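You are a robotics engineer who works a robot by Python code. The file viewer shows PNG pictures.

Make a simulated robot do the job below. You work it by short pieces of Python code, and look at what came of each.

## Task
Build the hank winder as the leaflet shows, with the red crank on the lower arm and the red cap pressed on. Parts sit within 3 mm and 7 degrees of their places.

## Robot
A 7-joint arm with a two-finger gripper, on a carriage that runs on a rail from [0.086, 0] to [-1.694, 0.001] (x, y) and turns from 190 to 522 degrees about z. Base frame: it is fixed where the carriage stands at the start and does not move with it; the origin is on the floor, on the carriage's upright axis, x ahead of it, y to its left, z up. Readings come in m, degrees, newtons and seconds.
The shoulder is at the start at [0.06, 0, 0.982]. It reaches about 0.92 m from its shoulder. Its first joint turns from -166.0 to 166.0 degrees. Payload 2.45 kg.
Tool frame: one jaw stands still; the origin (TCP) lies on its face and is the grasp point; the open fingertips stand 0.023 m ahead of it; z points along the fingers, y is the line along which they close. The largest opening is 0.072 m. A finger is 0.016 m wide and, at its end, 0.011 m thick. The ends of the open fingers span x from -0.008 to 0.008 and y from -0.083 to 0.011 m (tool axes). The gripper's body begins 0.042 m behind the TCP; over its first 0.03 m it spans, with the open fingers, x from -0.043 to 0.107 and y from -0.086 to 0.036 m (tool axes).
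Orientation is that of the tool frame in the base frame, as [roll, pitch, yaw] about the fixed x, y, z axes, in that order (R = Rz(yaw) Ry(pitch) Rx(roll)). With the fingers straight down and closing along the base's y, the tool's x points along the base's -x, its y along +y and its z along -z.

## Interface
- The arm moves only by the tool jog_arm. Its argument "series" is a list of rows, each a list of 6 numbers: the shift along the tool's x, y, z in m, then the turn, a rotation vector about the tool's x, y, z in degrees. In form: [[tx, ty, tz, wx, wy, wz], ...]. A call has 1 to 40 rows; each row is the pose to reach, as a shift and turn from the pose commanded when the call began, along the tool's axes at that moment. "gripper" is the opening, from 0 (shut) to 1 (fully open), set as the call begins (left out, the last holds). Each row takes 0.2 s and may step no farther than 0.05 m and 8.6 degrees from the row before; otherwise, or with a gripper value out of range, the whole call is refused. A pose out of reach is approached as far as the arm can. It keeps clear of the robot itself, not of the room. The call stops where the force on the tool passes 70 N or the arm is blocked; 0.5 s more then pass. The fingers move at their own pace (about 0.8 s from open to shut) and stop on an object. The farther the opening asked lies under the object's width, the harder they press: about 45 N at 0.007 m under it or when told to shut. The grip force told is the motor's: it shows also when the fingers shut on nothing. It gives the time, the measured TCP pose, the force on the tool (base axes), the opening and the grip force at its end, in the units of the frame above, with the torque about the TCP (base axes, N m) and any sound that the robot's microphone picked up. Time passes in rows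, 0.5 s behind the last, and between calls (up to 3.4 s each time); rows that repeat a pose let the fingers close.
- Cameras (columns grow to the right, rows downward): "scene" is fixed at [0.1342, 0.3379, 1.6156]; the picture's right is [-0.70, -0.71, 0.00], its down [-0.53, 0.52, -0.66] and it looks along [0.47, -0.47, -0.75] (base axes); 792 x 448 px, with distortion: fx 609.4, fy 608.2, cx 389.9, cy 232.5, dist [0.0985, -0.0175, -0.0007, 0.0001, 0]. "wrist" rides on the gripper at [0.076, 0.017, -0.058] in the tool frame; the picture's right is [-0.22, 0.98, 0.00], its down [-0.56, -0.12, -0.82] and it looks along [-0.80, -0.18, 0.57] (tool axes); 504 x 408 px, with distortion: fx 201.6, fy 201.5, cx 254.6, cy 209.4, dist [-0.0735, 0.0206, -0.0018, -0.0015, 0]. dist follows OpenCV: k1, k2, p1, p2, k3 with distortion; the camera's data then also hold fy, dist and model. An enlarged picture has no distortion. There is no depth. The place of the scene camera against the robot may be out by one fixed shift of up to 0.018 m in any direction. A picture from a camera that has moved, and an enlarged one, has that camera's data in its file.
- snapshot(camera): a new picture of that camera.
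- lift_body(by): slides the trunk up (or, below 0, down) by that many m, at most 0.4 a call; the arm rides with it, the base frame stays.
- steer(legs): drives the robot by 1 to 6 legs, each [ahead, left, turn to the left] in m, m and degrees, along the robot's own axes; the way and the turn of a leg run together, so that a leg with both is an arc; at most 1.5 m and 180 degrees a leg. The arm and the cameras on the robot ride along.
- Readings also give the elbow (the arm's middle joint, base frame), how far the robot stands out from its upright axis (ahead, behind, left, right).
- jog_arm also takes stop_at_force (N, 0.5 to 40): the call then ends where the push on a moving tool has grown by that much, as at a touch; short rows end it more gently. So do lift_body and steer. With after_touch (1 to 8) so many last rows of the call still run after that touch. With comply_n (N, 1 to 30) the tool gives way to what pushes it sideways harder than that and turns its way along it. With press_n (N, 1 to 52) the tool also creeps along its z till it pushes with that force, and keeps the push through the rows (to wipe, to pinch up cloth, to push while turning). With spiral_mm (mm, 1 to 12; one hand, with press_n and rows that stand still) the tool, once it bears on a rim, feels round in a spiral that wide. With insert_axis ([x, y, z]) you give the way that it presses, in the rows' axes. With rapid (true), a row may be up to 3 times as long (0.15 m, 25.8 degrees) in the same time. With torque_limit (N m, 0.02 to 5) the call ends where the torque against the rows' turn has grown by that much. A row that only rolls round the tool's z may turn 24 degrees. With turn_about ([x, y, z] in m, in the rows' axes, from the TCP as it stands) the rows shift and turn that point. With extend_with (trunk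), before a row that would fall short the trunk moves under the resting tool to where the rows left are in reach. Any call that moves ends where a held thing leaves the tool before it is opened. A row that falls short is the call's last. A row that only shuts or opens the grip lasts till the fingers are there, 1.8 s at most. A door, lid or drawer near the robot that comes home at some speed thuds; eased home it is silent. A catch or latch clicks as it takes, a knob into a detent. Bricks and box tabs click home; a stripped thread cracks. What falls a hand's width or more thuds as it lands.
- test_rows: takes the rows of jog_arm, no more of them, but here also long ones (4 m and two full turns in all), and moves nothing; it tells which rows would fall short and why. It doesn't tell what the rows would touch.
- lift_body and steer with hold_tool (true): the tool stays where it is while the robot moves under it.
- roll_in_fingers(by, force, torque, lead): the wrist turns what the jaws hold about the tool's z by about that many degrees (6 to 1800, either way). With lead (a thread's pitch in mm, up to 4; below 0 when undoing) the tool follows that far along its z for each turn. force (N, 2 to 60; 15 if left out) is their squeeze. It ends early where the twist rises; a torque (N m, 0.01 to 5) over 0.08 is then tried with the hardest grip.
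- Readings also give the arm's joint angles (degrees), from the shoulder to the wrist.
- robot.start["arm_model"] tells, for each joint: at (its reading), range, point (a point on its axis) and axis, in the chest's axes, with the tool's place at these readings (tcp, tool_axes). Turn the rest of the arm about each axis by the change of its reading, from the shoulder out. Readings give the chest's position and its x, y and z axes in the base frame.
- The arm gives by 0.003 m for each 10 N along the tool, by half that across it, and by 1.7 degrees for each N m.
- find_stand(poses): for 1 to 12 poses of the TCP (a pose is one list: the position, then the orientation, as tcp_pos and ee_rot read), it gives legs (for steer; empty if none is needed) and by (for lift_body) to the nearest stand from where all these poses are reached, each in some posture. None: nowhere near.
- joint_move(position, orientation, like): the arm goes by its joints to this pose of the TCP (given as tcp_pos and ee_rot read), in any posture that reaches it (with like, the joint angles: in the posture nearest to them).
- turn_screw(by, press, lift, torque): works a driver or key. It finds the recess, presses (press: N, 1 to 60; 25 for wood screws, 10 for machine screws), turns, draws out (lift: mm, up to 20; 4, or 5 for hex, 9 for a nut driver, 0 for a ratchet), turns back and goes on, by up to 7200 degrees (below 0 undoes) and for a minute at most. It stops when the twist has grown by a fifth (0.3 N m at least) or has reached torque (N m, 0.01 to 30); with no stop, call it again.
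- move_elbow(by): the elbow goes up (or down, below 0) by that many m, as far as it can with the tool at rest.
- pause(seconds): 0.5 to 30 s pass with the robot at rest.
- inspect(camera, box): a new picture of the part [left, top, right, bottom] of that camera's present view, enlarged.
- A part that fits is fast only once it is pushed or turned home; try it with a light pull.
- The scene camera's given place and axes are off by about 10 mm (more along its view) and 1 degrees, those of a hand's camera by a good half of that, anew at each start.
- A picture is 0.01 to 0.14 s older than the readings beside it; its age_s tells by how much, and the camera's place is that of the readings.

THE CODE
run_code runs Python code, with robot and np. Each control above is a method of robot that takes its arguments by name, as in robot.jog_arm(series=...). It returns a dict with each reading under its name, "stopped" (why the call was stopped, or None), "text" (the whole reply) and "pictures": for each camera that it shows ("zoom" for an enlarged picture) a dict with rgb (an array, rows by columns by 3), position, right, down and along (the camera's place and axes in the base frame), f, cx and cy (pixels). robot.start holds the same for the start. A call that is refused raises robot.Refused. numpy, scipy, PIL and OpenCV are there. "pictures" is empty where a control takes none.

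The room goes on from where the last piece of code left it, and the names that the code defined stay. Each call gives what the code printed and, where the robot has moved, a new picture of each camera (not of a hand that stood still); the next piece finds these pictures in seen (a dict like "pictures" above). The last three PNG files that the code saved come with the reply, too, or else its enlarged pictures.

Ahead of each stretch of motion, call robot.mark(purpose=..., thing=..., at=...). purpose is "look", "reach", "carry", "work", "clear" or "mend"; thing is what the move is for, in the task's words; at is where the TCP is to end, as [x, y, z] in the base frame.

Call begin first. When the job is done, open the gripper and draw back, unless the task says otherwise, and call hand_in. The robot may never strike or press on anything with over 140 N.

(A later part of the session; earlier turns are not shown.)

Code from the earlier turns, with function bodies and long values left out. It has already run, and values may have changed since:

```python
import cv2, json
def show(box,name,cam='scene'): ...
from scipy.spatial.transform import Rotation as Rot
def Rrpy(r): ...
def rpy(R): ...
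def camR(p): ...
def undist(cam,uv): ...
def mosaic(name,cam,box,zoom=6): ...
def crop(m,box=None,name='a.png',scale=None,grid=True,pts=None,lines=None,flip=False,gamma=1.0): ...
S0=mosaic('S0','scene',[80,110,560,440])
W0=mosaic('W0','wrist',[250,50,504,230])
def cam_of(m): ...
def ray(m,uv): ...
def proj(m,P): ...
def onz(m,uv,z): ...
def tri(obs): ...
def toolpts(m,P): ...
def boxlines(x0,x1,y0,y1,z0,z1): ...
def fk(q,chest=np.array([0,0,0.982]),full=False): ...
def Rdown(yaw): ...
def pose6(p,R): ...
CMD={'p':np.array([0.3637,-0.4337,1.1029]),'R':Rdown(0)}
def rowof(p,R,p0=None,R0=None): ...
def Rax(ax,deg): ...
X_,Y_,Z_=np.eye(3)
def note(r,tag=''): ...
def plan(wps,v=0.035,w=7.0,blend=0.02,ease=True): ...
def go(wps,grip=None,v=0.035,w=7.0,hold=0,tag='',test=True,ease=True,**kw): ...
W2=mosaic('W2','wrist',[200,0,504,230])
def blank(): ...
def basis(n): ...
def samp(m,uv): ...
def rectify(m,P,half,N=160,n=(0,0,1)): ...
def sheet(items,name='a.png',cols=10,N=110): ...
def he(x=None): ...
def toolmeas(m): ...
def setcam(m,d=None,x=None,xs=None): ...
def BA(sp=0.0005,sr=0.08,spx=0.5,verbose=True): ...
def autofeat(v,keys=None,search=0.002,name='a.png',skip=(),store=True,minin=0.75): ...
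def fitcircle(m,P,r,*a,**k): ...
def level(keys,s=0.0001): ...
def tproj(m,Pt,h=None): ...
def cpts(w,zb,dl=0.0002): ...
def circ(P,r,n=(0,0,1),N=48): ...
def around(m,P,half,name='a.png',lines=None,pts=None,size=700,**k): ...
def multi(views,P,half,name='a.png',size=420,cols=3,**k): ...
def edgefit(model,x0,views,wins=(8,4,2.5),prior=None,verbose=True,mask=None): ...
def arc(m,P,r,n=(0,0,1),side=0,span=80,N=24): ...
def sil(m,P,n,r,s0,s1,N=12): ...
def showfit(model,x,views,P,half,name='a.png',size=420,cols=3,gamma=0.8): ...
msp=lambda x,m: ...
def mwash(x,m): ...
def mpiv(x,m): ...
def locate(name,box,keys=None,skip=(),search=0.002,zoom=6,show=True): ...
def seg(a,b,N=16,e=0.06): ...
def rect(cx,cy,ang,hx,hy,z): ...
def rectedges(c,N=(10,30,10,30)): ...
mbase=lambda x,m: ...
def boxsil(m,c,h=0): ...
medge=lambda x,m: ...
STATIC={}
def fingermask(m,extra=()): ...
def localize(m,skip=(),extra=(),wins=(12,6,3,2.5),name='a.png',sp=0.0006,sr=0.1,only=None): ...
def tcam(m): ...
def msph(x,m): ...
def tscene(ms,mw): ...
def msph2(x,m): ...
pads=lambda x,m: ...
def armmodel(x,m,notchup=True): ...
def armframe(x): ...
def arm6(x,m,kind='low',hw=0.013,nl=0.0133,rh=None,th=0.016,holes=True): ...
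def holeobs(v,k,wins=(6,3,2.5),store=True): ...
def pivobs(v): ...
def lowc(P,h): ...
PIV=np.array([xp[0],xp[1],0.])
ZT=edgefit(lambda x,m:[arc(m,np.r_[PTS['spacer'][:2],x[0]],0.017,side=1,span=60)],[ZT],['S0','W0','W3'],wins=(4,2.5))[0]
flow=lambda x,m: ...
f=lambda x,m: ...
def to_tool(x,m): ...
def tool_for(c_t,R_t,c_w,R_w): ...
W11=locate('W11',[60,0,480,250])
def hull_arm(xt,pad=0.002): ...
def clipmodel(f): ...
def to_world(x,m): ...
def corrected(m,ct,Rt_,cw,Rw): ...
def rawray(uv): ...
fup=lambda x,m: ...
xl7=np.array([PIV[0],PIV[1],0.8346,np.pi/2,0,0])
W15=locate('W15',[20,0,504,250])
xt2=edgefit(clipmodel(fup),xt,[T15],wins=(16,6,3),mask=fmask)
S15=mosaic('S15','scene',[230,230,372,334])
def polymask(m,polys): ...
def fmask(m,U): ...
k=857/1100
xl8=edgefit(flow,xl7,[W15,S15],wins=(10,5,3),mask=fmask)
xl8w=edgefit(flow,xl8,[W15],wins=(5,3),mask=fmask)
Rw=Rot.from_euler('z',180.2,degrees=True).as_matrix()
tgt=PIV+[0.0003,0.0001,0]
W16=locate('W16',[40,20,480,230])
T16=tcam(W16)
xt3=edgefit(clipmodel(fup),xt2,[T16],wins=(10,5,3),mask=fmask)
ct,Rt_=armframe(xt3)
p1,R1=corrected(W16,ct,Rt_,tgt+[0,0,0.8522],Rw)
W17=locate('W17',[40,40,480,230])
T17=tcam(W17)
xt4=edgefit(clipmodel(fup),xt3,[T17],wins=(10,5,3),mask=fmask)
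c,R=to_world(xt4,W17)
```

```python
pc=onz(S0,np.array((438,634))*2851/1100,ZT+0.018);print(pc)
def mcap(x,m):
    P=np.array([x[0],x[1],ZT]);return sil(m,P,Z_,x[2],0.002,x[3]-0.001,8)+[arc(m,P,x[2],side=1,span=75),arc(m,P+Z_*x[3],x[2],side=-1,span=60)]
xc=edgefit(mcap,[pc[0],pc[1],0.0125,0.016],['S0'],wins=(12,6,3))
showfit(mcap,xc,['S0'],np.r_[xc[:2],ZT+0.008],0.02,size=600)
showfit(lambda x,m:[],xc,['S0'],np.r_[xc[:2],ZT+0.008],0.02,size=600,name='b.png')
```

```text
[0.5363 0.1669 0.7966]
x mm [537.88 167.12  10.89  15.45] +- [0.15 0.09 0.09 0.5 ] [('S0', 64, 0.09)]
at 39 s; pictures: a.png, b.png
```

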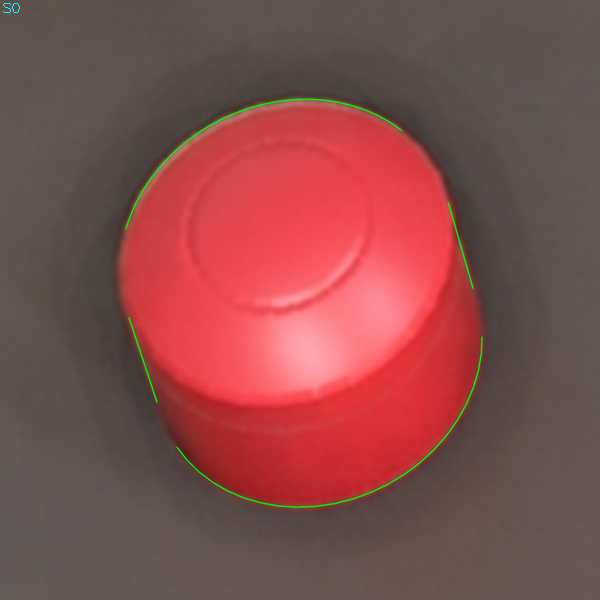

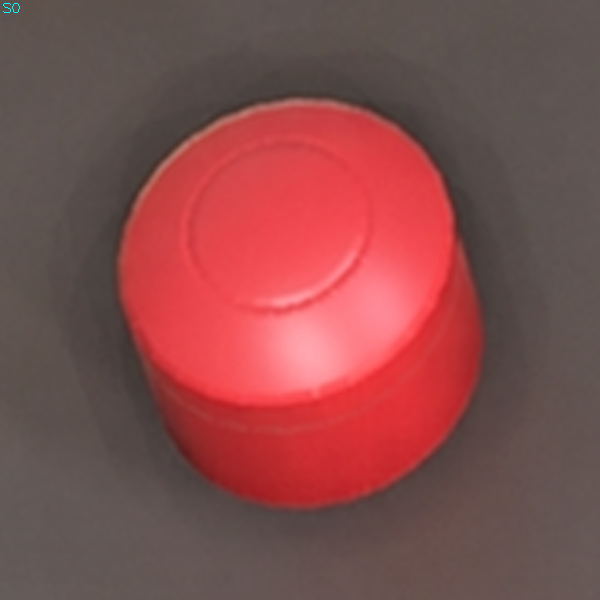

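```python
Rc=Rdown(0)
pcg=np.r_[xc[:2],ZT+0.0262]+Rc@np.array([0,0.0125,0])
p0=CMD['p'].copy();R0=CMD['R'].copy()
robot.mark(purpose='clear',thing='upper arm',at=list(p0+[0,0,0.04]))
r=go([(p0+R0[:,1]*0.0012,R0)],grip=0.5,tag='open')
robot.mark(purpose='reach',thing='red cap',at=list(pcg))
r=go([(p0+R0[:,1]*0.003+[0,0,0.038],R0,0.025),(np.r_[0.4*p0[:2]+0.6*pcg[:2],0.882],Rc),(pcg+[0.002,-0.002,0.05],Rc),(pcg+[0,0,0.025],Rc,0.02)],hold=1,tag='hover cap')
STATIC.pop('low');STATIC.pop('pivot')
W18=locate('W18',[20,60,440,260])
localize(W18,only=['base','edge','sph','screwC','screwD'])
xc2=edgefit(mcap,xc,['S0','W18'],wins=(12,6,3),mask=fmask)
showfit(mcap,xc2,['S0','W18'],np.r_[xc[:2],ZT+0.008],0.025,size=500,name='b.png')
print('cap in tool',(np.r_[xc2[:2],ZT]-W18['tp'])@W18['tR']*1e3)
```

```text
open t 40.2 tcp [0.6501, 0.0492, 0.8419] rot [179.7, 0.1, -179.9] meas-cmd mm [-0.2  0.2 -0.7] deg [ 0.18 -0.05 -0.06] 
  F [0.5, -0.1, 0.3] T [0.0, -0.01, -0.02] open 0.0358 grip 0.4 q [11.5, 42.7, 24.3, 104.7, -38.0, 44.5, 16.4] chest [0.0836, -0.0001, 0.9829] stopped None
  extra {"joints allow a turn about the tool's z of": [290.0, -200.0]}
hover cap t 42.6 tcp [0.5396, 0.1785, 0.8313] rot [179.7, 0.1, -179.9] meas-cmd mm [ 1.7 -1.1  1.5] deg [ 0.3 -0.1  0.1] 
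  F [0.8, 0.3, 0.0] T [0.03, 0.05, 0.01] open 0.0358 grip 0.0 q [-7.3, 37.0, 22.0, 120.3, -36.8, 32.0, 42.8] chest [0.0836, 0.0, 0.983] stopped None
  extra {"joints allow a turn about the tool's z of": [290.0, -240.0]}
W18 24 tiles (1295, 2690, 3)
x mm [-1.21 -0.45  1.39 -1.57  1.18  0.64] +- [0.07 0.13 0.16 0.59 1.42 0.78] [('W18', 91, 0.43)]
W18 tool [0.5382 0.1788 0.8326] vis-cmd mm [ 0.36 -0.83  2.84] deg [0.14 0.09 0.16]
x mm [537.86 166.7   11.05  14.95] +- [0.07 0.04 0.04 0.13] [('S0', 64, 0.99), ('W18', 63, 0.16)]
cap in tool [  0.3362 -12.2279  54.0124]
at 43 s; pictures: scene, wrist, a.png, b.png
```

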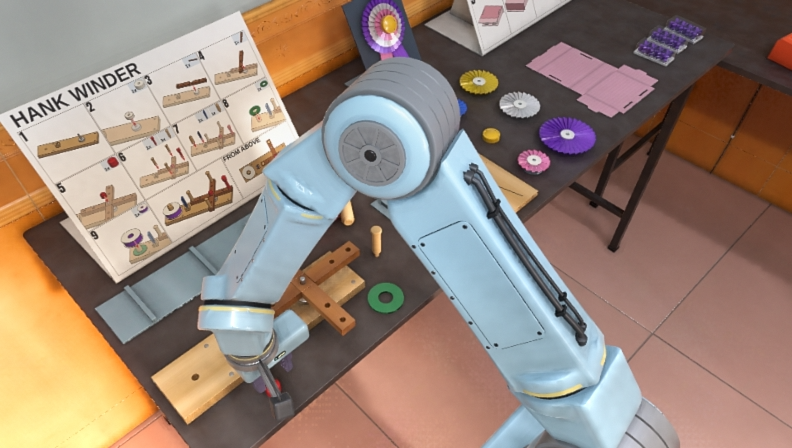

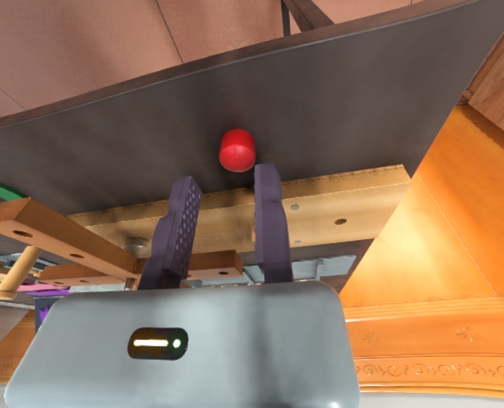

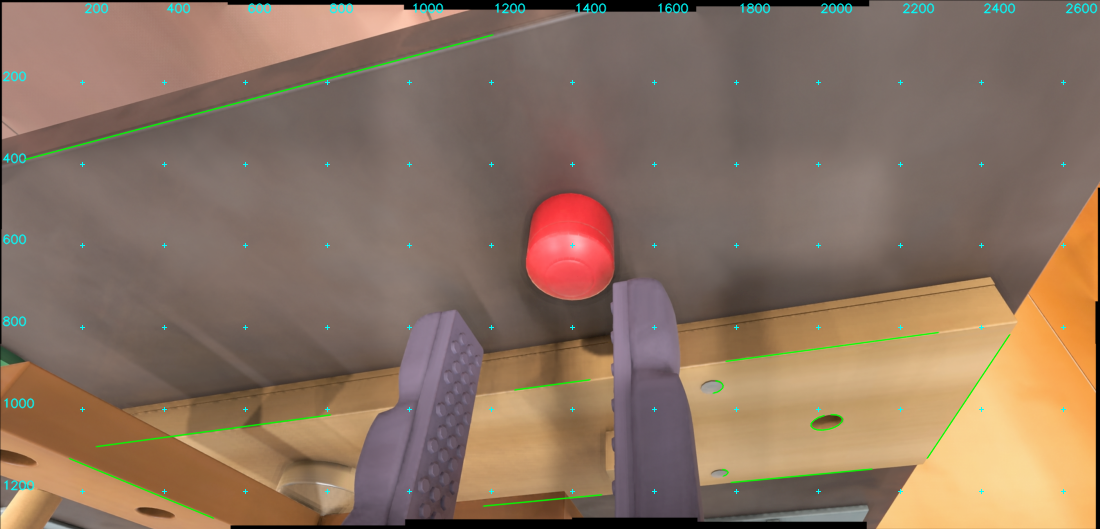

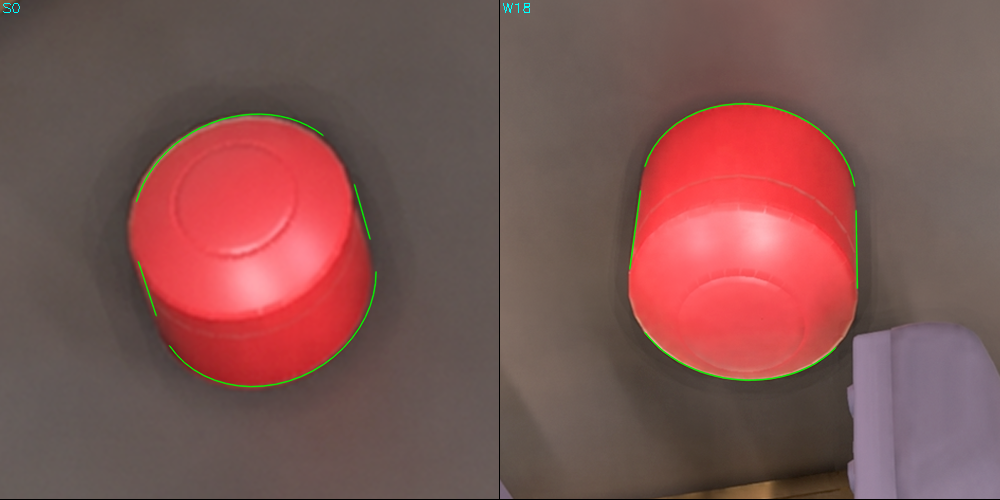

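```python
OFF=np.array([0.0006,-0.0008,0.002])
pcg=np.r_[xc2[:2],ZT+0.0258]+Rc@np.array([0,0.0126,0])
r=go([(pcg-OFF+[0,0,0.018],Rc),(pcg-OFF,Rc)],tag='down',stop_at_force=8)
if r['stopped'] is None:
    r=go([(CMD['p']-Rc[:,1]*0.0012,Rc)],grip=0.0,hold=3,tag='grip')
W19=locate('W19',[190,130,290,230])
def mcapt(x,m):
    n=np.array([x[3],x[4],-1.]);n/=np.linalg.norm(n);P=x[:3]
    return sil(m,P,n,0.011,0.002,0.014,8)+[arc(m,P,0.011,n,1,75),arc(m,P+n*0.015,0.011,n,-1,60),arc(m,P+n*0.011,0.011,n,1,50)]
T19=tcam(W19)
xct=edgefit(mcapt,[0,-0.011,0.026,0,0],[T19],wins=(16,8,3),mask=fmask,prior=lambda x:np.r_[x[3:]/0.01])
showfit(mcapt,xct,[T19],xct[:3]-[0,0,0.008],0.025,size=600)
```

```text
down t 44.1 tcp [0.5377, 0.18, 0.8038] rot [179.8, 0.1, -179.8] meas-cmd mm [ 0.4 -0.1  1.4] deg [ 0.2 -0.1  0.2] 
  F [0.2, 1.4, 2.5] T [-0.05, 0.01, -0.01] open 0.0358 grip 0.1 q [-10.0, 40.3, 18.8, 120.6, -37.9, 27.4, 46.2] chest [0.0834, -0.0001, 0.9831] stopped None
  extra {"joints allow a turn about the tool's z of": [280.0, -240.0]}
grip t 44.9 tcp [0.5382, 0.1793, 0.8025] rot [-180.0, 0.0, 180.0] meas-cmd mm [0.9 0.4 0.1] deg [-0.  0. -0.] 
  F [-0.6, -0.7, 2.5] T [-0.07, -0.06, 0.02] open 0.0209 grip 44.4 q [-9.9, 40.2, 18.6, 120.7, -38.0, 27.4, 46.2] chest [0.0835, -0.0002, 0.983] stopped None
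  extra {'mean force': [-0.03, -1.12, 3.56], "joints allow a turn about the tool's z of": [280.0, -240.0]}
W19 4 tiles (608, 609, 3)
x mm [  0.12 -11.08  24.38  -9.62  -3.66] +- [ 0.26  0.16  0.28  5.88 10.18] [('W19', 49, 0.55)]
at 45 s; pictures: scene, wrist, a.png
```

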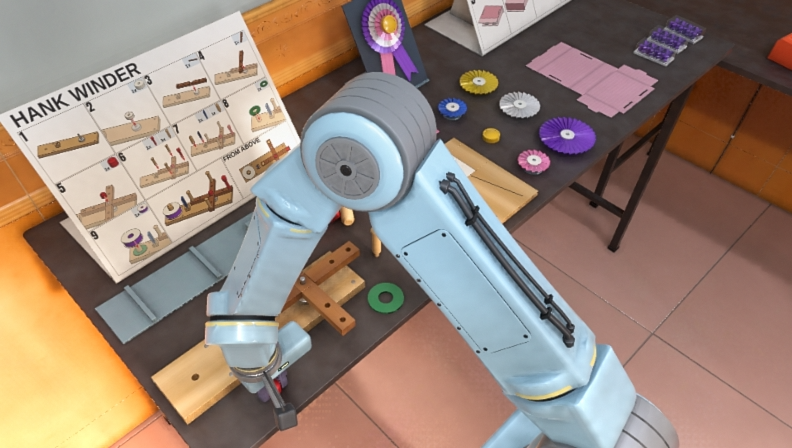

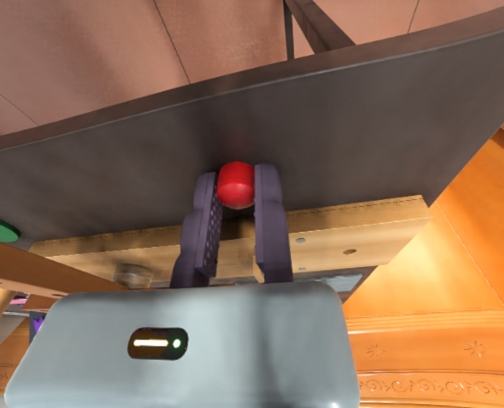

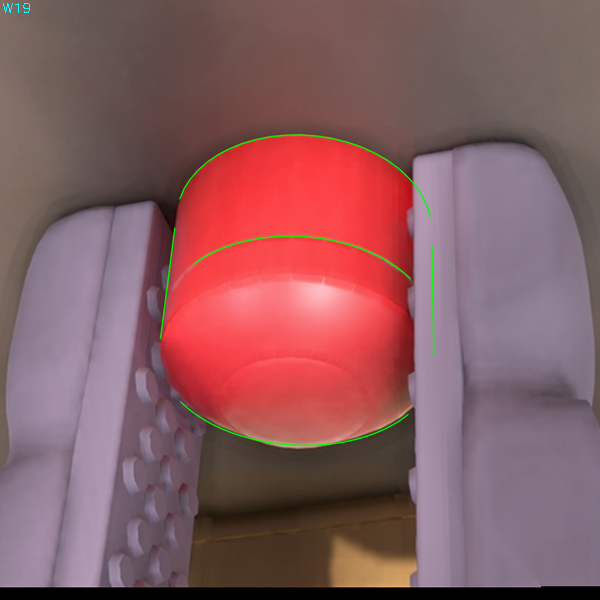

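```python
TIP=0.0245
ph=PIV+[0,0,0.851]-Rc@xct[:3]
robot.mark(purpose='carry',thing='red cap',at=list(ph))
p0=CMD['p'].copy();OFF=np.array([0.0,0.0,0.0])
r=go([(p0+[0,0,0.03],Rc,0.02),(p0+[0.012,-0.02,0.075],Rc),(ph+[-0.012,0.018,0.008],Rc),(ph-OFF,Rc,0.012)],hold=1,tag='hover pin')
W20=locate('W20',[20,0,504,230])
T20=tcam(W20)
xct2=edgefit(mcapt,xct,[T20],wins=(10,5,3),mask=fmask,prior=lambda x:np.r_[x[3:]/0.01])
xu8=np.array([PIV[0]+0.0005,PIV[1]+0.0002,0.8342,np.pi,0,0])
def cross(x,m):
    return arm6(x[:6],m,'low',hw=0.0129,nl=0.01347)[:-1]+arm6(x[6:12],m,'up',hw=0.0129,nl=0.0134)[:-1]
def hull_cyl(P,n,r,s0,s1): return np.vstack([circ(P+n*s,r,n,12) for s in(s0,s1)])
caphull=hull_cyl(xct2[:3],np.array([0,0,-1.]),0.0125,-0.001,0.019)
STATIC['pin']=lambda m:sil(m,PIV,Z_,0.00397,0.836,0.8435)
localize(W20,extra=[caphull],only=['base','screwB','screwC','screwD','pin','rack0','rack2','rack4'],name=None)
W20['M']=fingermask(W20,[caphull])
xx=edgefit(cross,np.r_[xl8,xu8],[W20],wins=(12,6,3),mask=fmask)
print((xx[:3]-PIV)*1e3,np.degrees(xx[3:6]),(xx[6:9]-PIV)*1e3,np.degrees(xx[9:12]))
print('cap bottom - pin',(W20['tp']+W20['tR']@xct2[:3]-PIV)*1e3)
crop(W20,name='a.png',lines=[proj(W20,l) for l in cross(xx,W20)+STATIC['base'](W20)+STATIC['pin'](W20) if (((l-W20['cpos'])@W20['cR'][:,2])>0.01).all()]+[proj(T20,l) for l in mcapt(xct2,T20)])
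around(W20,PIV+[0,0,0.845],0.025,'b.png',lines=STATIC['pin'](W20))
```

```text
hover pin t 47.4 tcp [0.6257, 0.0442, 0.8746] rot [179.9, -0.1, 180.0] meas-cmd mm [-0.5 -0.8 -0.8] deg [ 0.1  0.1 -0. ] 
  F [-1.6, 0.3, -0.3] T [-0.02, 0.0, 0.0] open 0.0209 grip 44.6 q [13.5, 37.2, 25.8, 109.1, -36.3, 45.5, 15.1] chest [0.0833, -0.0005, 0.9836] stopped None
  extra {"joints allow a turn about the tool's z of": [300.0, -210.0]}
W20 28 tiles (1487, 3108, 3)
x mm [ -0.35 -11.23  24.82   2.65   2.59] +- [0.22 0.13 0.23 4.43 7.29] [('W20', 49, 0.19)]
x mm [-0.02 -0.25 -0.2  -0.27 -0.6   0.8 ] +- [0.15 0.26 0.11 1.49 2.04 0.66] [('W20', 62, 0.26)]
W20 tool [0.625  0.0449 0.8742] vis-cmd mm [-1.25 -0.13 -1.2 ] deg [ 0.08 -0.01  0.14]
x mm [ 626.58   34.23  834.2  1573.05    0.6    -1.87  626.08   34.68  834.44 3141.63   -1.3     5.42] +- [0.04 0.07 0.05 0.74 0.85 2.55 0.09 0.07 0.14 2.33 5.92 8.76] [('W20', 190, 0.32)]
[  0.4609   0.31   834.2042] [90.129   0.0343 -0.1073] [ -0.0331   0.7614 834.4448] [180.0021  -0.0743   0.3106]
cap bottom - pin [ -0.7576  -0.248  849.3376]
at 47 s; pictures: scene, wrist, a.png, b.png
```

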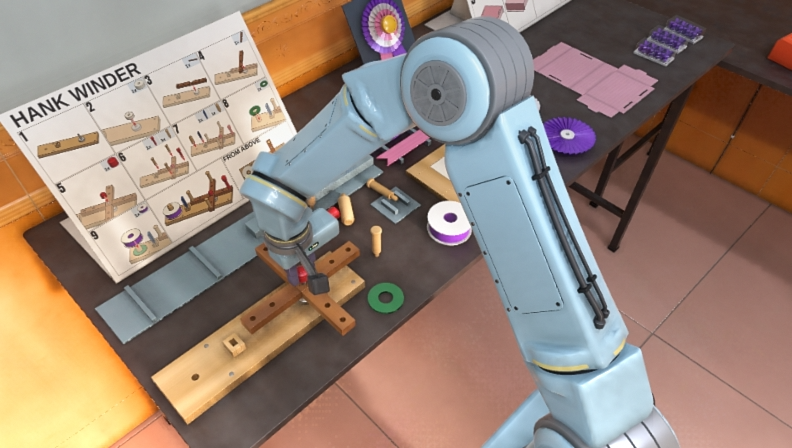

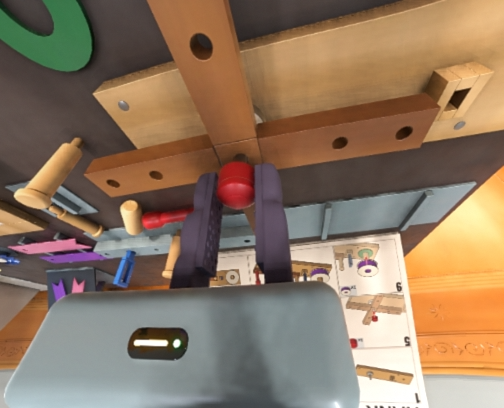

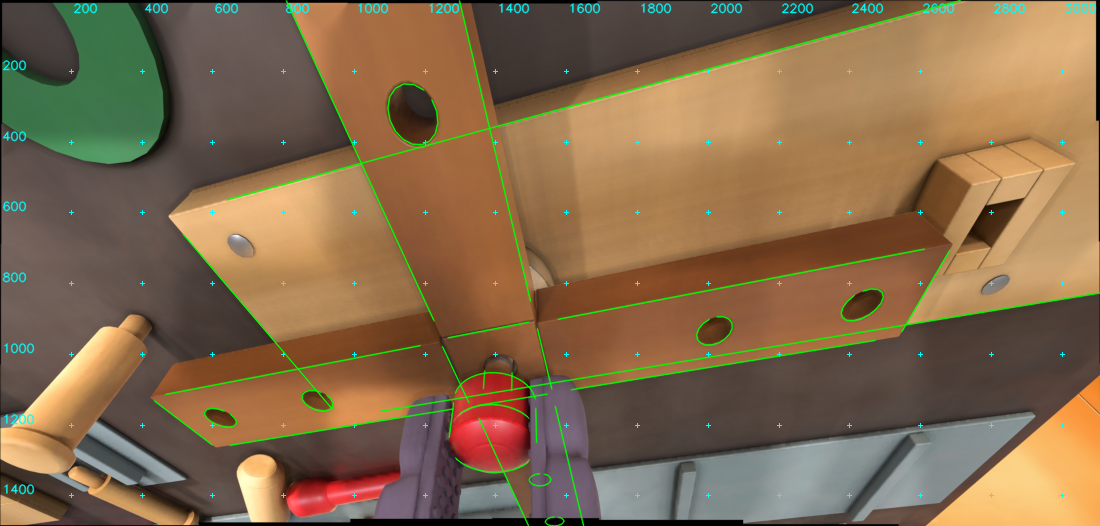

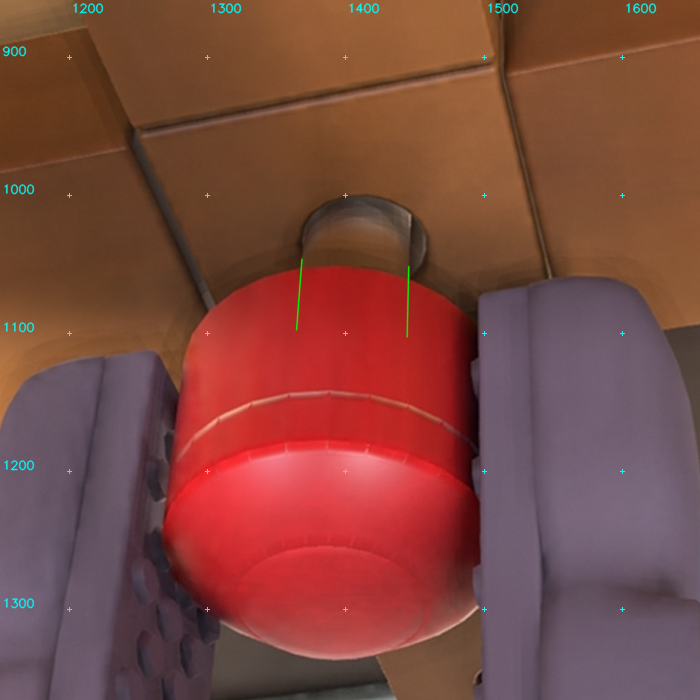

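```python
cb=W20['tp']+W20['tR']@xct2[:3]
p1=CMD['p']+np.r_[PIV[:2]-cb[:2],-0.001]
robot.mark(purpose='work',thing='red cap',at=list(p1+[0,0,-0.0135]))
r=go([(p1,Rc,0.002),(p1+[0,0,-0.0135],Rc,0.0025)],tag='cap on',stop_at_force=12)
def capcheck(name):
    m=locate(name,[60,60,440,220]);T=tcam(m)
    x=edgefit(mcapt,xct2,[T],wins=(16,6,3),mask=fmask,prior=lambda x:np.r_[x[3:]/0.01])
    localize(m,extra=[caphull],only=['cross','screwB'],name=None)
    print('cap bottom - pin',(m['tp']+m['tR']@x[:3]-PIV)*1e3)
    around(m,PIV+[0,0,0.84],0.025,'b.png')
    return m,x
STATIC['cross']=lambda m:cross(xx,m)
W21,xct3=capcheck('W21')
```

```text
cap on t 49.2 tcp [0.6266, 0.0466, 0.8611] rot [-179.8, -0.1, -179.9] meas-cmd mm [-0.4  1.4  0.2] deg [-0.2  0.1  0.1] 
  F [-2.6, -1.4, 0.9] T [-0.02, 0.02, -0.02] open 0.0209 grip 44.5 q [12.6, 38.7, 24.9, 109.2, -36.7, 43.9, 16.4] chest [0.0833, -0.0006, 0.9837] stopped None
  extra {"joints allow a turn about the tool's z of": [300.0, -210.0]}
W21 15 tiles (1037, 2430, 3)
x mm [ -0.35 -11.23  24.83   2.35   2.33] +- [0.22 0.13 0.23 4.43 7.29] [('W21', 49, 0.21)]
x mm [-0.7  -0.8   0.73  2.27 -1.25 -0.66] +- [0.05 0.03 0.03 0.37 1.23 0.36] [('W21', 175, 0.33)]
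W21 tool [0.626  0.0456 0.8615] vis-cmd mm [-0.98  0.36  0.66] deg [0.01 0.04 0.06]
cap bottom - pin [  0.2395   0.4605 836.702 ]
at 49 s; pictures: scene, wrist, b.png
```

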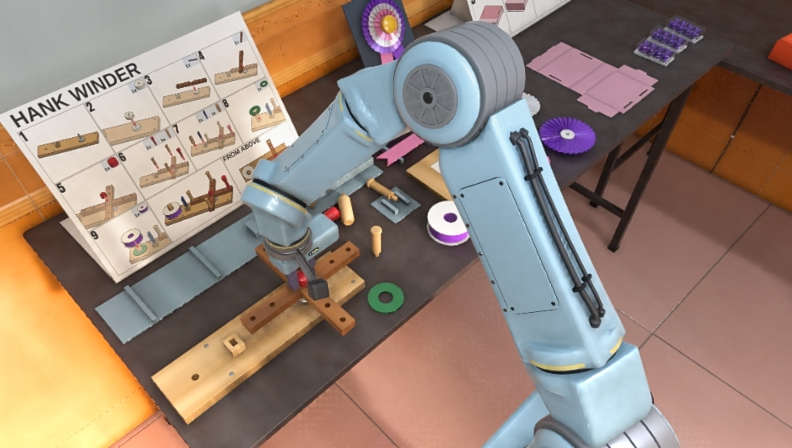

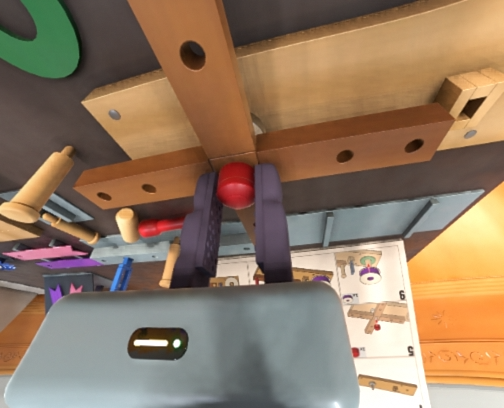

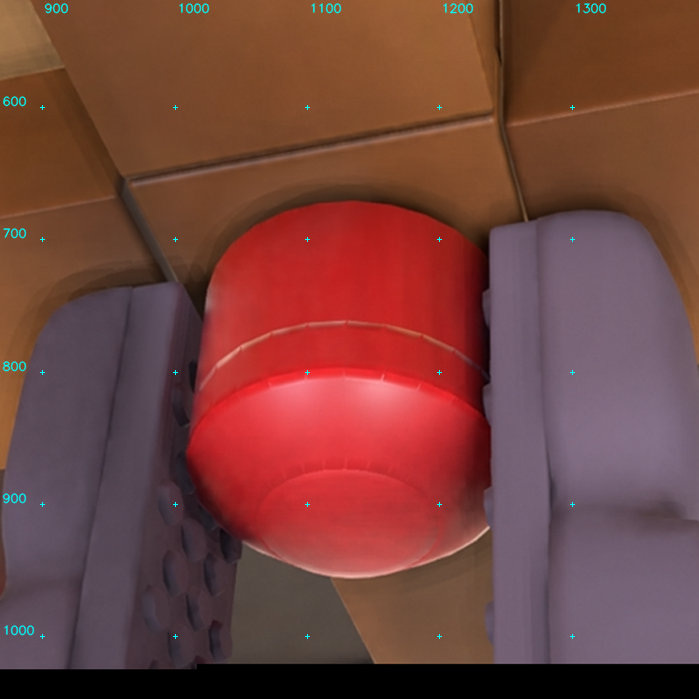

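```python
p1=CMD['p']+[-0.0003,-0.0003,0]
CAPCMD=p1.copy()
r=go([(p1+[0,0,-0.0095],Rc,0.002)],tag='press',stop_at_force=25,hold=1)
print(r['text'])
W22,xct4=capcheck('W22')
```

```text
press t 51.0 tcp [0.6269, 0.0452, 0.8596] rot [-179.7, 0.2, -179.7] meas-cmd mm [0.2 0.3 8.2] deg [-0.3 -0.2  0.3] 
  F [-1.8, -0.8, 20.2] T [-0.17, 0.11, 0.0] open 0.0209 grip 44.6 q [12.3, 38.8, 24.4, 109.2, -36.9, 43.3, 16.8] chest [0.0815, -0.0006, 0.9831] stopped None
  extra {"joints allow a turn about the tool's z of": [300.0, -210.0], 'heard': 'snap'}
t: 51.0
tcp_pos: [0.6269, 0.0452, 0.8596]
ee_rot: [-179.7, 0.2, -179.7]
force: [-1.8, -0.8, 20.2]
ft_torque: [-0.17, 0.11, 0.0]
opening: 0.0209
grip_force: 44.6
joint angles: [12.3, 38.8, 24.4, 109.2, -36.9, 43.3, 16.8]
elbow: [0.4239, -0.0427, 1.2765]
joints allow a turn about the tool's z of: [300.0, -210.0]
trunk travel left (down, up): [-0.465, 0.125]
robot x, y, heading: [0.0843, -0.0007, -0.0]
stands out: [0.604, 1.988, 0.221, 0.218]
chest position: [0.0815, -0.0006, 0.9831]
chest axes: [[1.0, -0.0001, 0.0011], [0.0001, 1.0, 0.0001], [-0.0011, -0.0001, 1.0]]
heard: snap
W22 15 tiles (1037, 2430, 3)
x mm [ -0.42 -11.23  24.89   2.46   1.39] +- [0.22 0.13 0.23 4.45 7.31] [('W22', 49, 0.23)]
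x mm [-1.28 -0.55 -0.01  0.94 -1.19 -1.92] +- [0.05 0.03 0.04 0.37 1.24 0.38] [('W22', 172, 0.39)]
W22 tool [0.6261 0.0453 0.8593] vis-cmd mm [-0.61  0.35  7.9 ] deg [-0.2  -0.23  0.14]
cap bottom - pin [  0.5085   0.0507 834.4213]
at 51 s; pictures: scene, wrist, b.png
```

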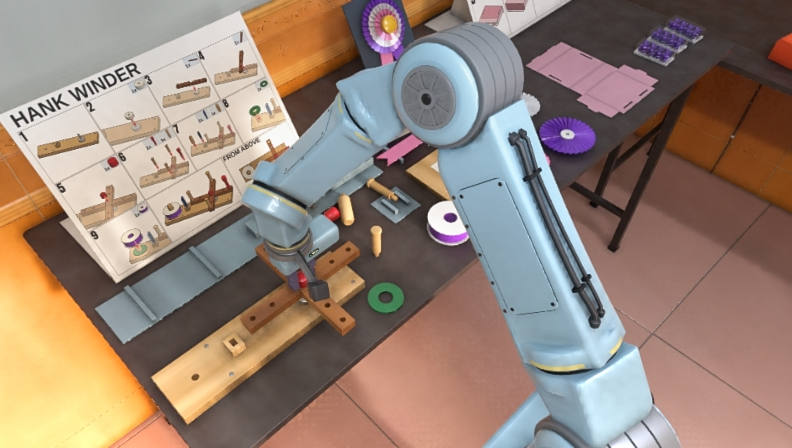

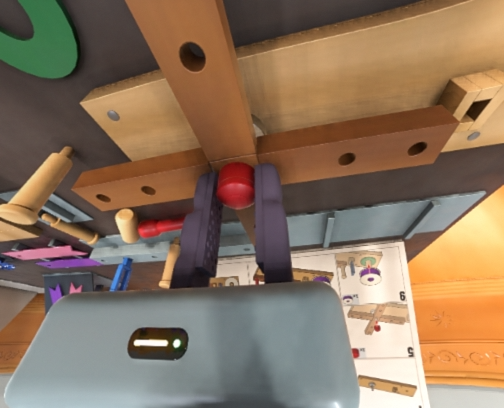

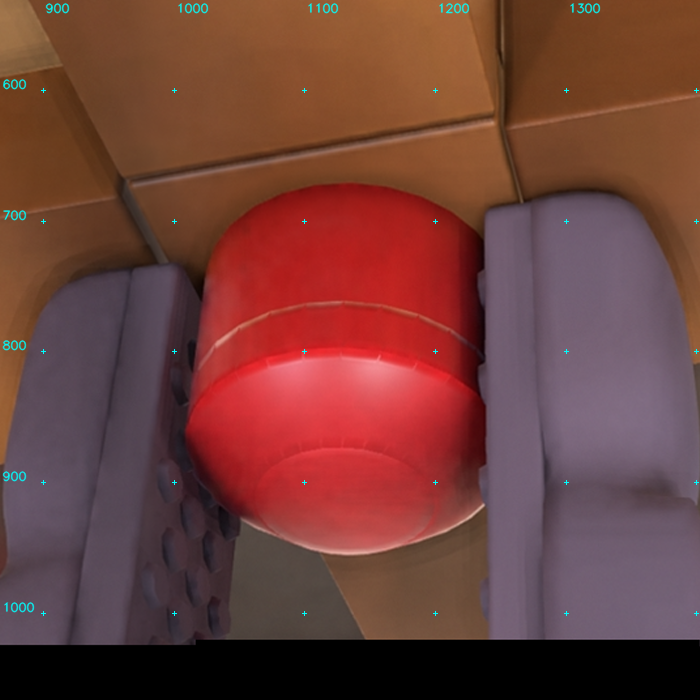

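```python
r=go([(np.r_[CMD['p'][:2],0.8598],Rc)],tag='light pull',hold=1,ease=False)
def nvec(a,b): 
    n=np.array([a,b,1.]);return n/np.linalg.norm(n)
P1t=tri([(S0,np.array((675,275))*2851/1100),(W0,np.array((766,460))*1.5),(W2,np.array((525,541))*1970/1100)]);print(P1t)
P2t=tri([(S0,np.array((519,163))*2851/1100),(W0,np.array((653,659))*1.5),(W2,np.array((561,769))*1970/1100)]);print(P2t)
def revolve(m,P,n,prof,ends=True):
    """prof: list of (s0,s1,r) cylinders along n from the tenon tip P"""
    out=[];n=np.array(n)/np.linalg.norm(n)
    for s0,s1,r in prof: out+=sil(m,P,n,r,s0,s1,max(4,min(14,int((s1-s0)/0.003)+1)) if False else 10)
    return out
def mpeg_free(x,m):
    P=np.array([x[0],x[1],ZT]);n=Z_
    return sil(m,P,n,x[2],0.002,0.007,4)+sil(m,P,n,x[3],0.017,0.055,14)+[arc(m,P+n*x[5],x[3],n,1,70,12),arc(m,P+n*x[6],x[4],n,-1,80,14),arc(m,P+n*x[7],x[4],n,1,80,14),arc(m,P+n*0.0005,x[8],n,1,60,8)]
xg=edgefit(mpeg_free,[P1t[0][0],P1t[0][1],0.004,0.0075,0.009,0.013,0.070,0.066,0.0035],['S0','W0','W2','W20','W15'],wins=(10,5,3),mask=fmask)
showfit(mpeg_free,xg,['S0','W2','W20'],np.r_[xg[:2],ZT+0.04],0.05,size=420)
showfit(lambda x,m:[],xg,['S0','W2','W20'],np.r_[xg[:2],ZT+0.066],0.018,size=420,name='b.png')
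```

```text
light pull t 51.6 tcp [0.6267, 0.0448, 0.861] rot [179.9, 0.1, -179.9] meas-cmd mm [ 0.  -0.1  1.2] deg [ 0.1 -0.1  0.1] 
  F [-0.2, 1.5, 0.5] T [-0.06, 0.01, 0.01] open 0.0209 grip 44.6 q [13.4, 38.7, 25.9, 109.4, -37.8, 43.8, 17.2] chest [0.0821, 0.0006, 0.9825] stopped None
  extra {"joints allow a turn about the tool's z of": [300.0, -210.0]}
(array([ 0.6168, -0.1172,  0.848 ]), [np.float64(1.13), np.float64(0.71), np.float64(0.42)])
(array([ 0.7824, -0.1071,  0.8508]), [np.float64(1.15), np.float64(0.65), np.float64(0.71)])
x mm [ 617.1  -116.75    4.01    7.51    9.37   13.86   69.65   65.83    3.45] +- [0.02 0.03 0.04 0.02 0.09 0.08 0.14 0.09 0.08] [('S0', 81, 0.25), ('W0', 84, 0.2), ('W2', 81, 0.22), ('W20', 79, 0.38), ('W15', 45, 0.4)]
at 52 s; pictures: scene, wrist, a.png, b.png
```

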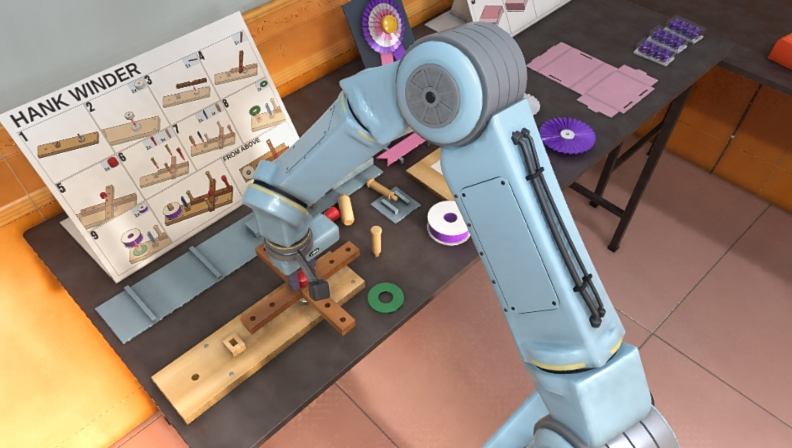

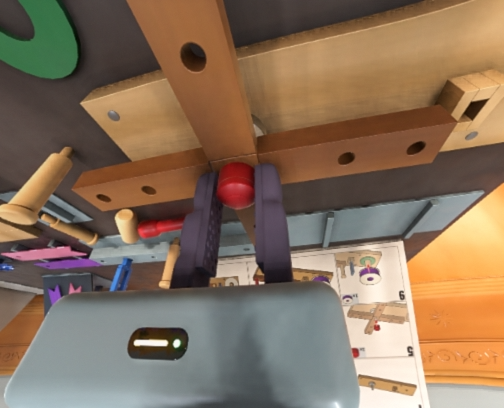

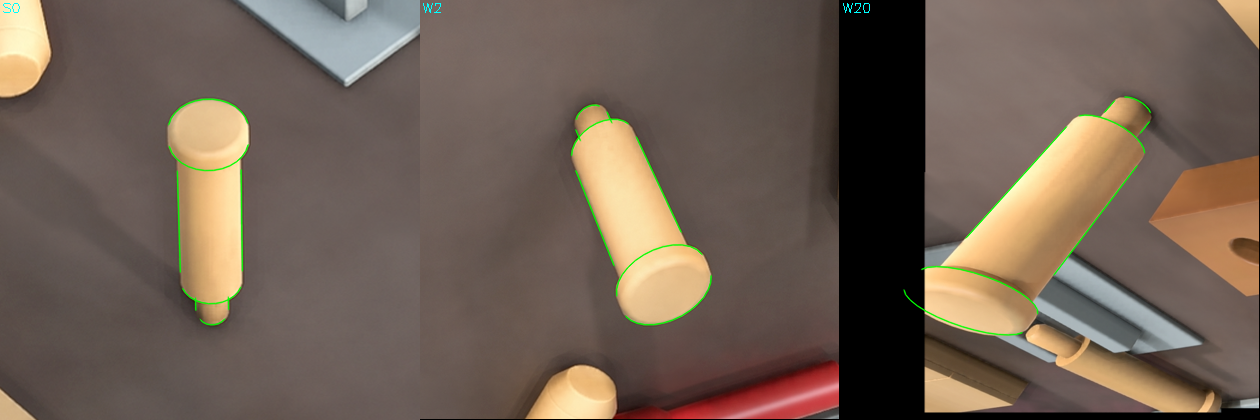

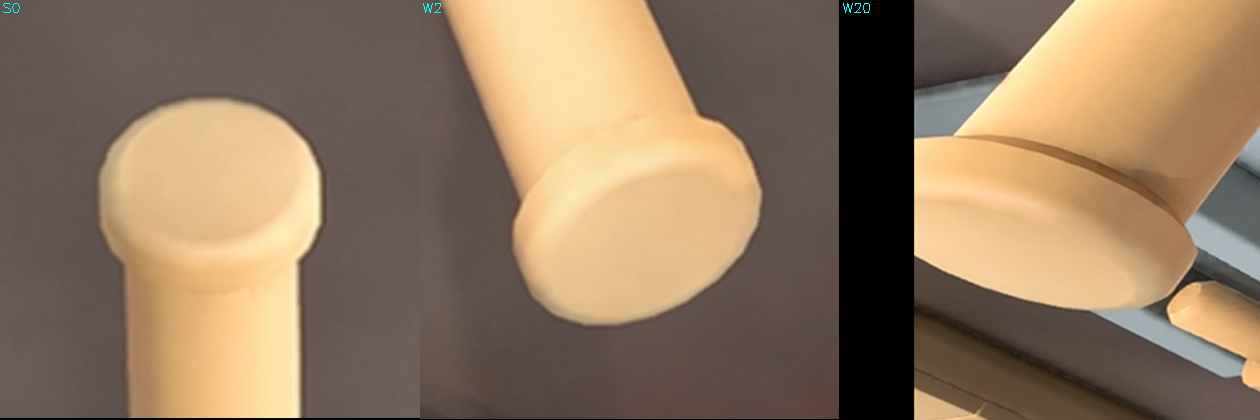

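```python
r=go([(CMD['p']+[0,0,0.0014],Rc)],tag='light pull',hold=2,ease=False)
W23,xct5=capcheck('W23')
```

```text
light pull t 52.3 tcp [0.6268, 0.0448, 0.861] rot [179.9, 0.1, -179.9] meas-cmd mm [ 0.1 -0.1 -0.2] deg [ 0.1 -0.1  0.1] 
  F [-0.2, 1.9, -3.6] T [0.0, -0.04, 0.02] open 0.0209 grip 44.7 q [13.4, 38.7, 25.9, 109.4, -37.8, 43.8, 17.2] chest [0.0823, 0.0005, 0.9828] stopped None
  extra {'mean force': [-0.24, 1.08, -3.26], "joints allow a turn about the tool's z of": [300.0, -210.0]}
W23 15 tiles (1037, 2430, 3)
x mm [ -0.38 -11.21  24.86   1.98   1.46] +- [0.23 0.13 0.23 4.46 7.3 ] [('W23', 49, 0.23)]
x mm [-0.6  -0.16 -0.4  -1.88 -1.53 -0.18] +- [0.05 0.03 0.04 0.36 1.24 0.36] [('W23', 175, 0.38)]
W23 tool [0.6256 0.0452 0.8603] vis-cmd mm [-1.08  0.23 -0.87] deg [ 0.04 -0.08  0.15]
cap bottom - pin [ -0.0525   0.0574 835.4585]
at 52 s; pictures: scene, wrist, b.png
```

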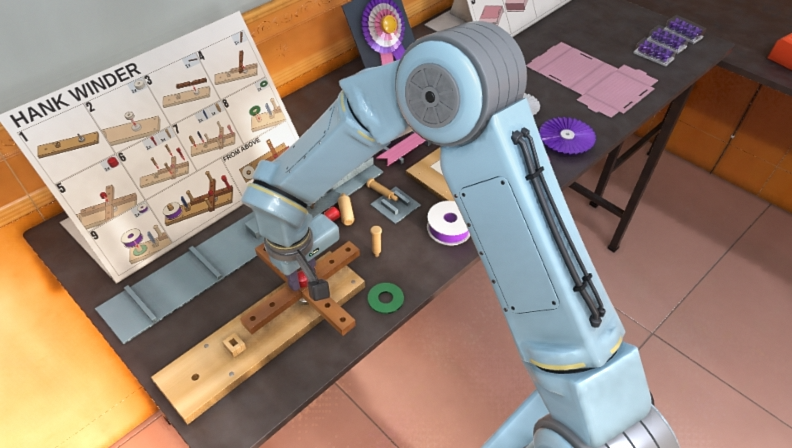

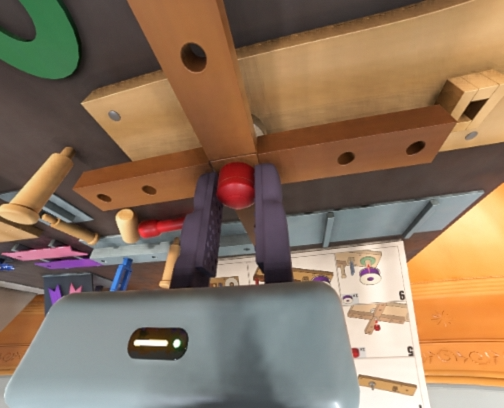

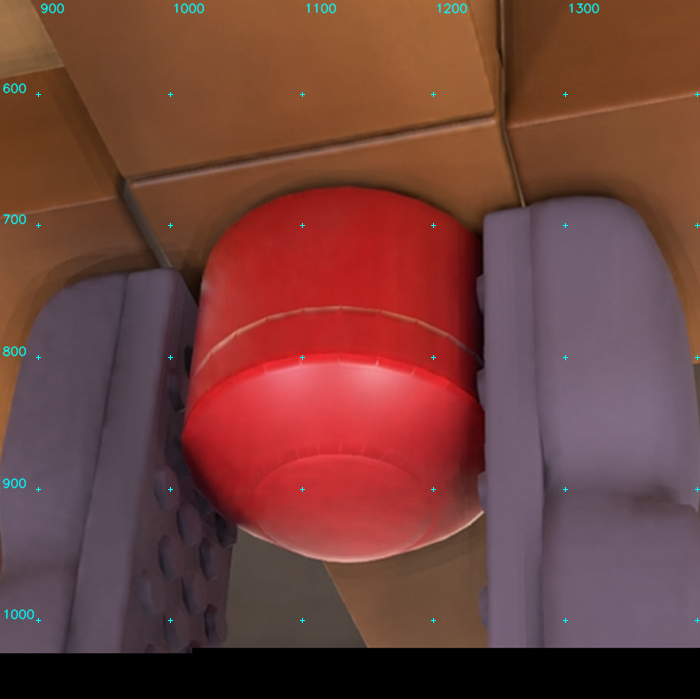

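```python
def axis_of(x):  # x: tip(3), azimuth, elevation
    return np.array([np.cos(x[4])*np.cos(x[3]),np.cos(x[4])*np.sin(x[3]),np.sin(x[4])])
def revmodel(m,P,n,cyl,rings):
    """cyl: (s0,s1,r,N) silhouettes; rings: (s,r,facing) facing=+1 a face that looks along +n, -1 along -n"""
    out=[];c=cam_of(m)[0]
    for s0,s1,r,N in cyl: out+=sil(m,P,n,r,s0,s1,N)
    key=('face',id(rings) if not isinstance(rings,tuple) else 0,len(rings))
    for s,r,fc in rings:
        seen=((c-(P+n*s))@n)*fc>0
        out.append(arc(m,P+n*s,r,n,-1 if seen else 1,70,12))
    return out
PEG=dict(cyl=[(0.002,0.0085,0.004,4),(0.017,0.060,0.0075,14)],rings=[(0.014,0.0075,-1),(0.0659,0.0094,-1),(0.0696,0.0094,1),(0.0006,0.0035,-1)])
def mpeg_up(x,m): return revmodel(m,x[:3],nvec(x[3],x[4]),**PEG)
def mpeg_ly(x,m): return revmodel(m,x[:3],axis_of(x),**PEG)
xg1=edgefit(mpeg_up,[xg[0],xg[1],ZT,0,0],['S0','W0','W2','W20','W15'],wins=(5,3),mask=fmask)
xg2=edgefit(mpeg_up,[0.7828,-0.1068,ZT+0.003,0,0],['S0','W0','W1','W2','W6','W11'],wins=(10,5,3),mask=fmask)
s=2851/1100
def two(obsA,obsB):
    A=tri(obsA);B=tri(obsB);print(A,B);d=B[0]-A[0];print(np.linalg.norm(d));d/=np.linalg.norm(d);return np.r_[A[0],np.arctan2(d[1],d[0]),np.arcsin(d[2])]
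x0=two([(S0,np.array((721,204))*s),(W0,np.array((452,517))*1.5)],[(S0,np.array((661,166))*s),(W0,np.array((438,586))*1.5)])
xg3=edgefit(mpeg_ly,x0,['S0','W0','W1','W11','W15'],wins=(14,8,4,3),mask=fmask);print(np.degrees(xg3[3:]))
showfit(mpeg_up,xg2,['S0','W2','W11'],xg2[:3]+[0,0,0.035],0.05,size=420)
showfit(mpeg_ly,xg3,['S0','W1','W15'],xg3[:3]+0.035*axis_of(xg3),0.055,size=420,name='b.png')
x0c=two([(S0,np.array((497,295))*s),(W0,np.array((749,525))*1.5),(W11,np.array((813,372))*2694/1100)],[(S0,np.array((585,233))*s),(W0,np.array((606,553))*1.5)])
x0s=two([(S0,np.array((598,196))*s),(W0,np.array((529,583))*1.5)],[(S0,np.array((612,259))*s),(W0,np.array((627,512))*1.5)])
showfit(lambda x,m:[],None,['S0','W1','W6','W11','W12','W15'],np.array([0.735,-0.11,0.79]),0.07,size=420,name='c.png')
```

```text
x mm [ 617.11 -116.74  778.5    -0.37   -0.3 ] +- [0.03 0.06 0.04 0.96 1.3 ] [('S0', 81, 0.21), ('W0', 84, 0.28), ('W2', 80, 0.27), ('W20', 79, 0.34), ('W15', 48, 0.5)]
x mm [ 782.41 -106.59  782.21    0.5     0.08] +- [0.06 0.07 0.05 1.55 1.65] [('S0', 81, 0.2), ('W0', 84, 0.19), ('W1', 84, 0.26), ('W2', 84, 0.22), ('W6', 60, 0.47), ('W11', 84, 0.52)]
(array([ 0.6847, -0.2309,  0.7904]), [np.float64(0.12), np.float64(0.12)]) (array([ 0.7517, -0.2264,  0.7896]), [np.float64(0.47), np.float64(0.47)])
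0.06717009655388631
x mm [ 683.17 -231.51  789.58   69.68  -29.42] +- [0.06 0.1  0.09 2.48 2.32] [('S0', 74, 0.29), ('W0', 77, 0.27), ('W1', 75, 0.25), ('W11', 79, 1.4), ('W15', 59, 0.31)]
[ 3.9923 -1.6858]
(array([ 0.7396, -0.0404,  0.7848]), [np.float64(1.03), np.float64(0.47), np.float64(0.95)]) (array([ 0.7352, -0.1283,  0.7944]), [np.float64(0.78), np.float64(0.78)])
0.08861129034911167
(array([ 0.7623, -0.1656,  0.7895]), [np.float64(0.57), np.float64(0.57)]) (array([ 0.7014, -0.1268,  0.7919]), [np.float64(0.81), np.float64(0.81)])
0.07224763680808853
at 52 s; pictures: a.png, b.png, c.png
```

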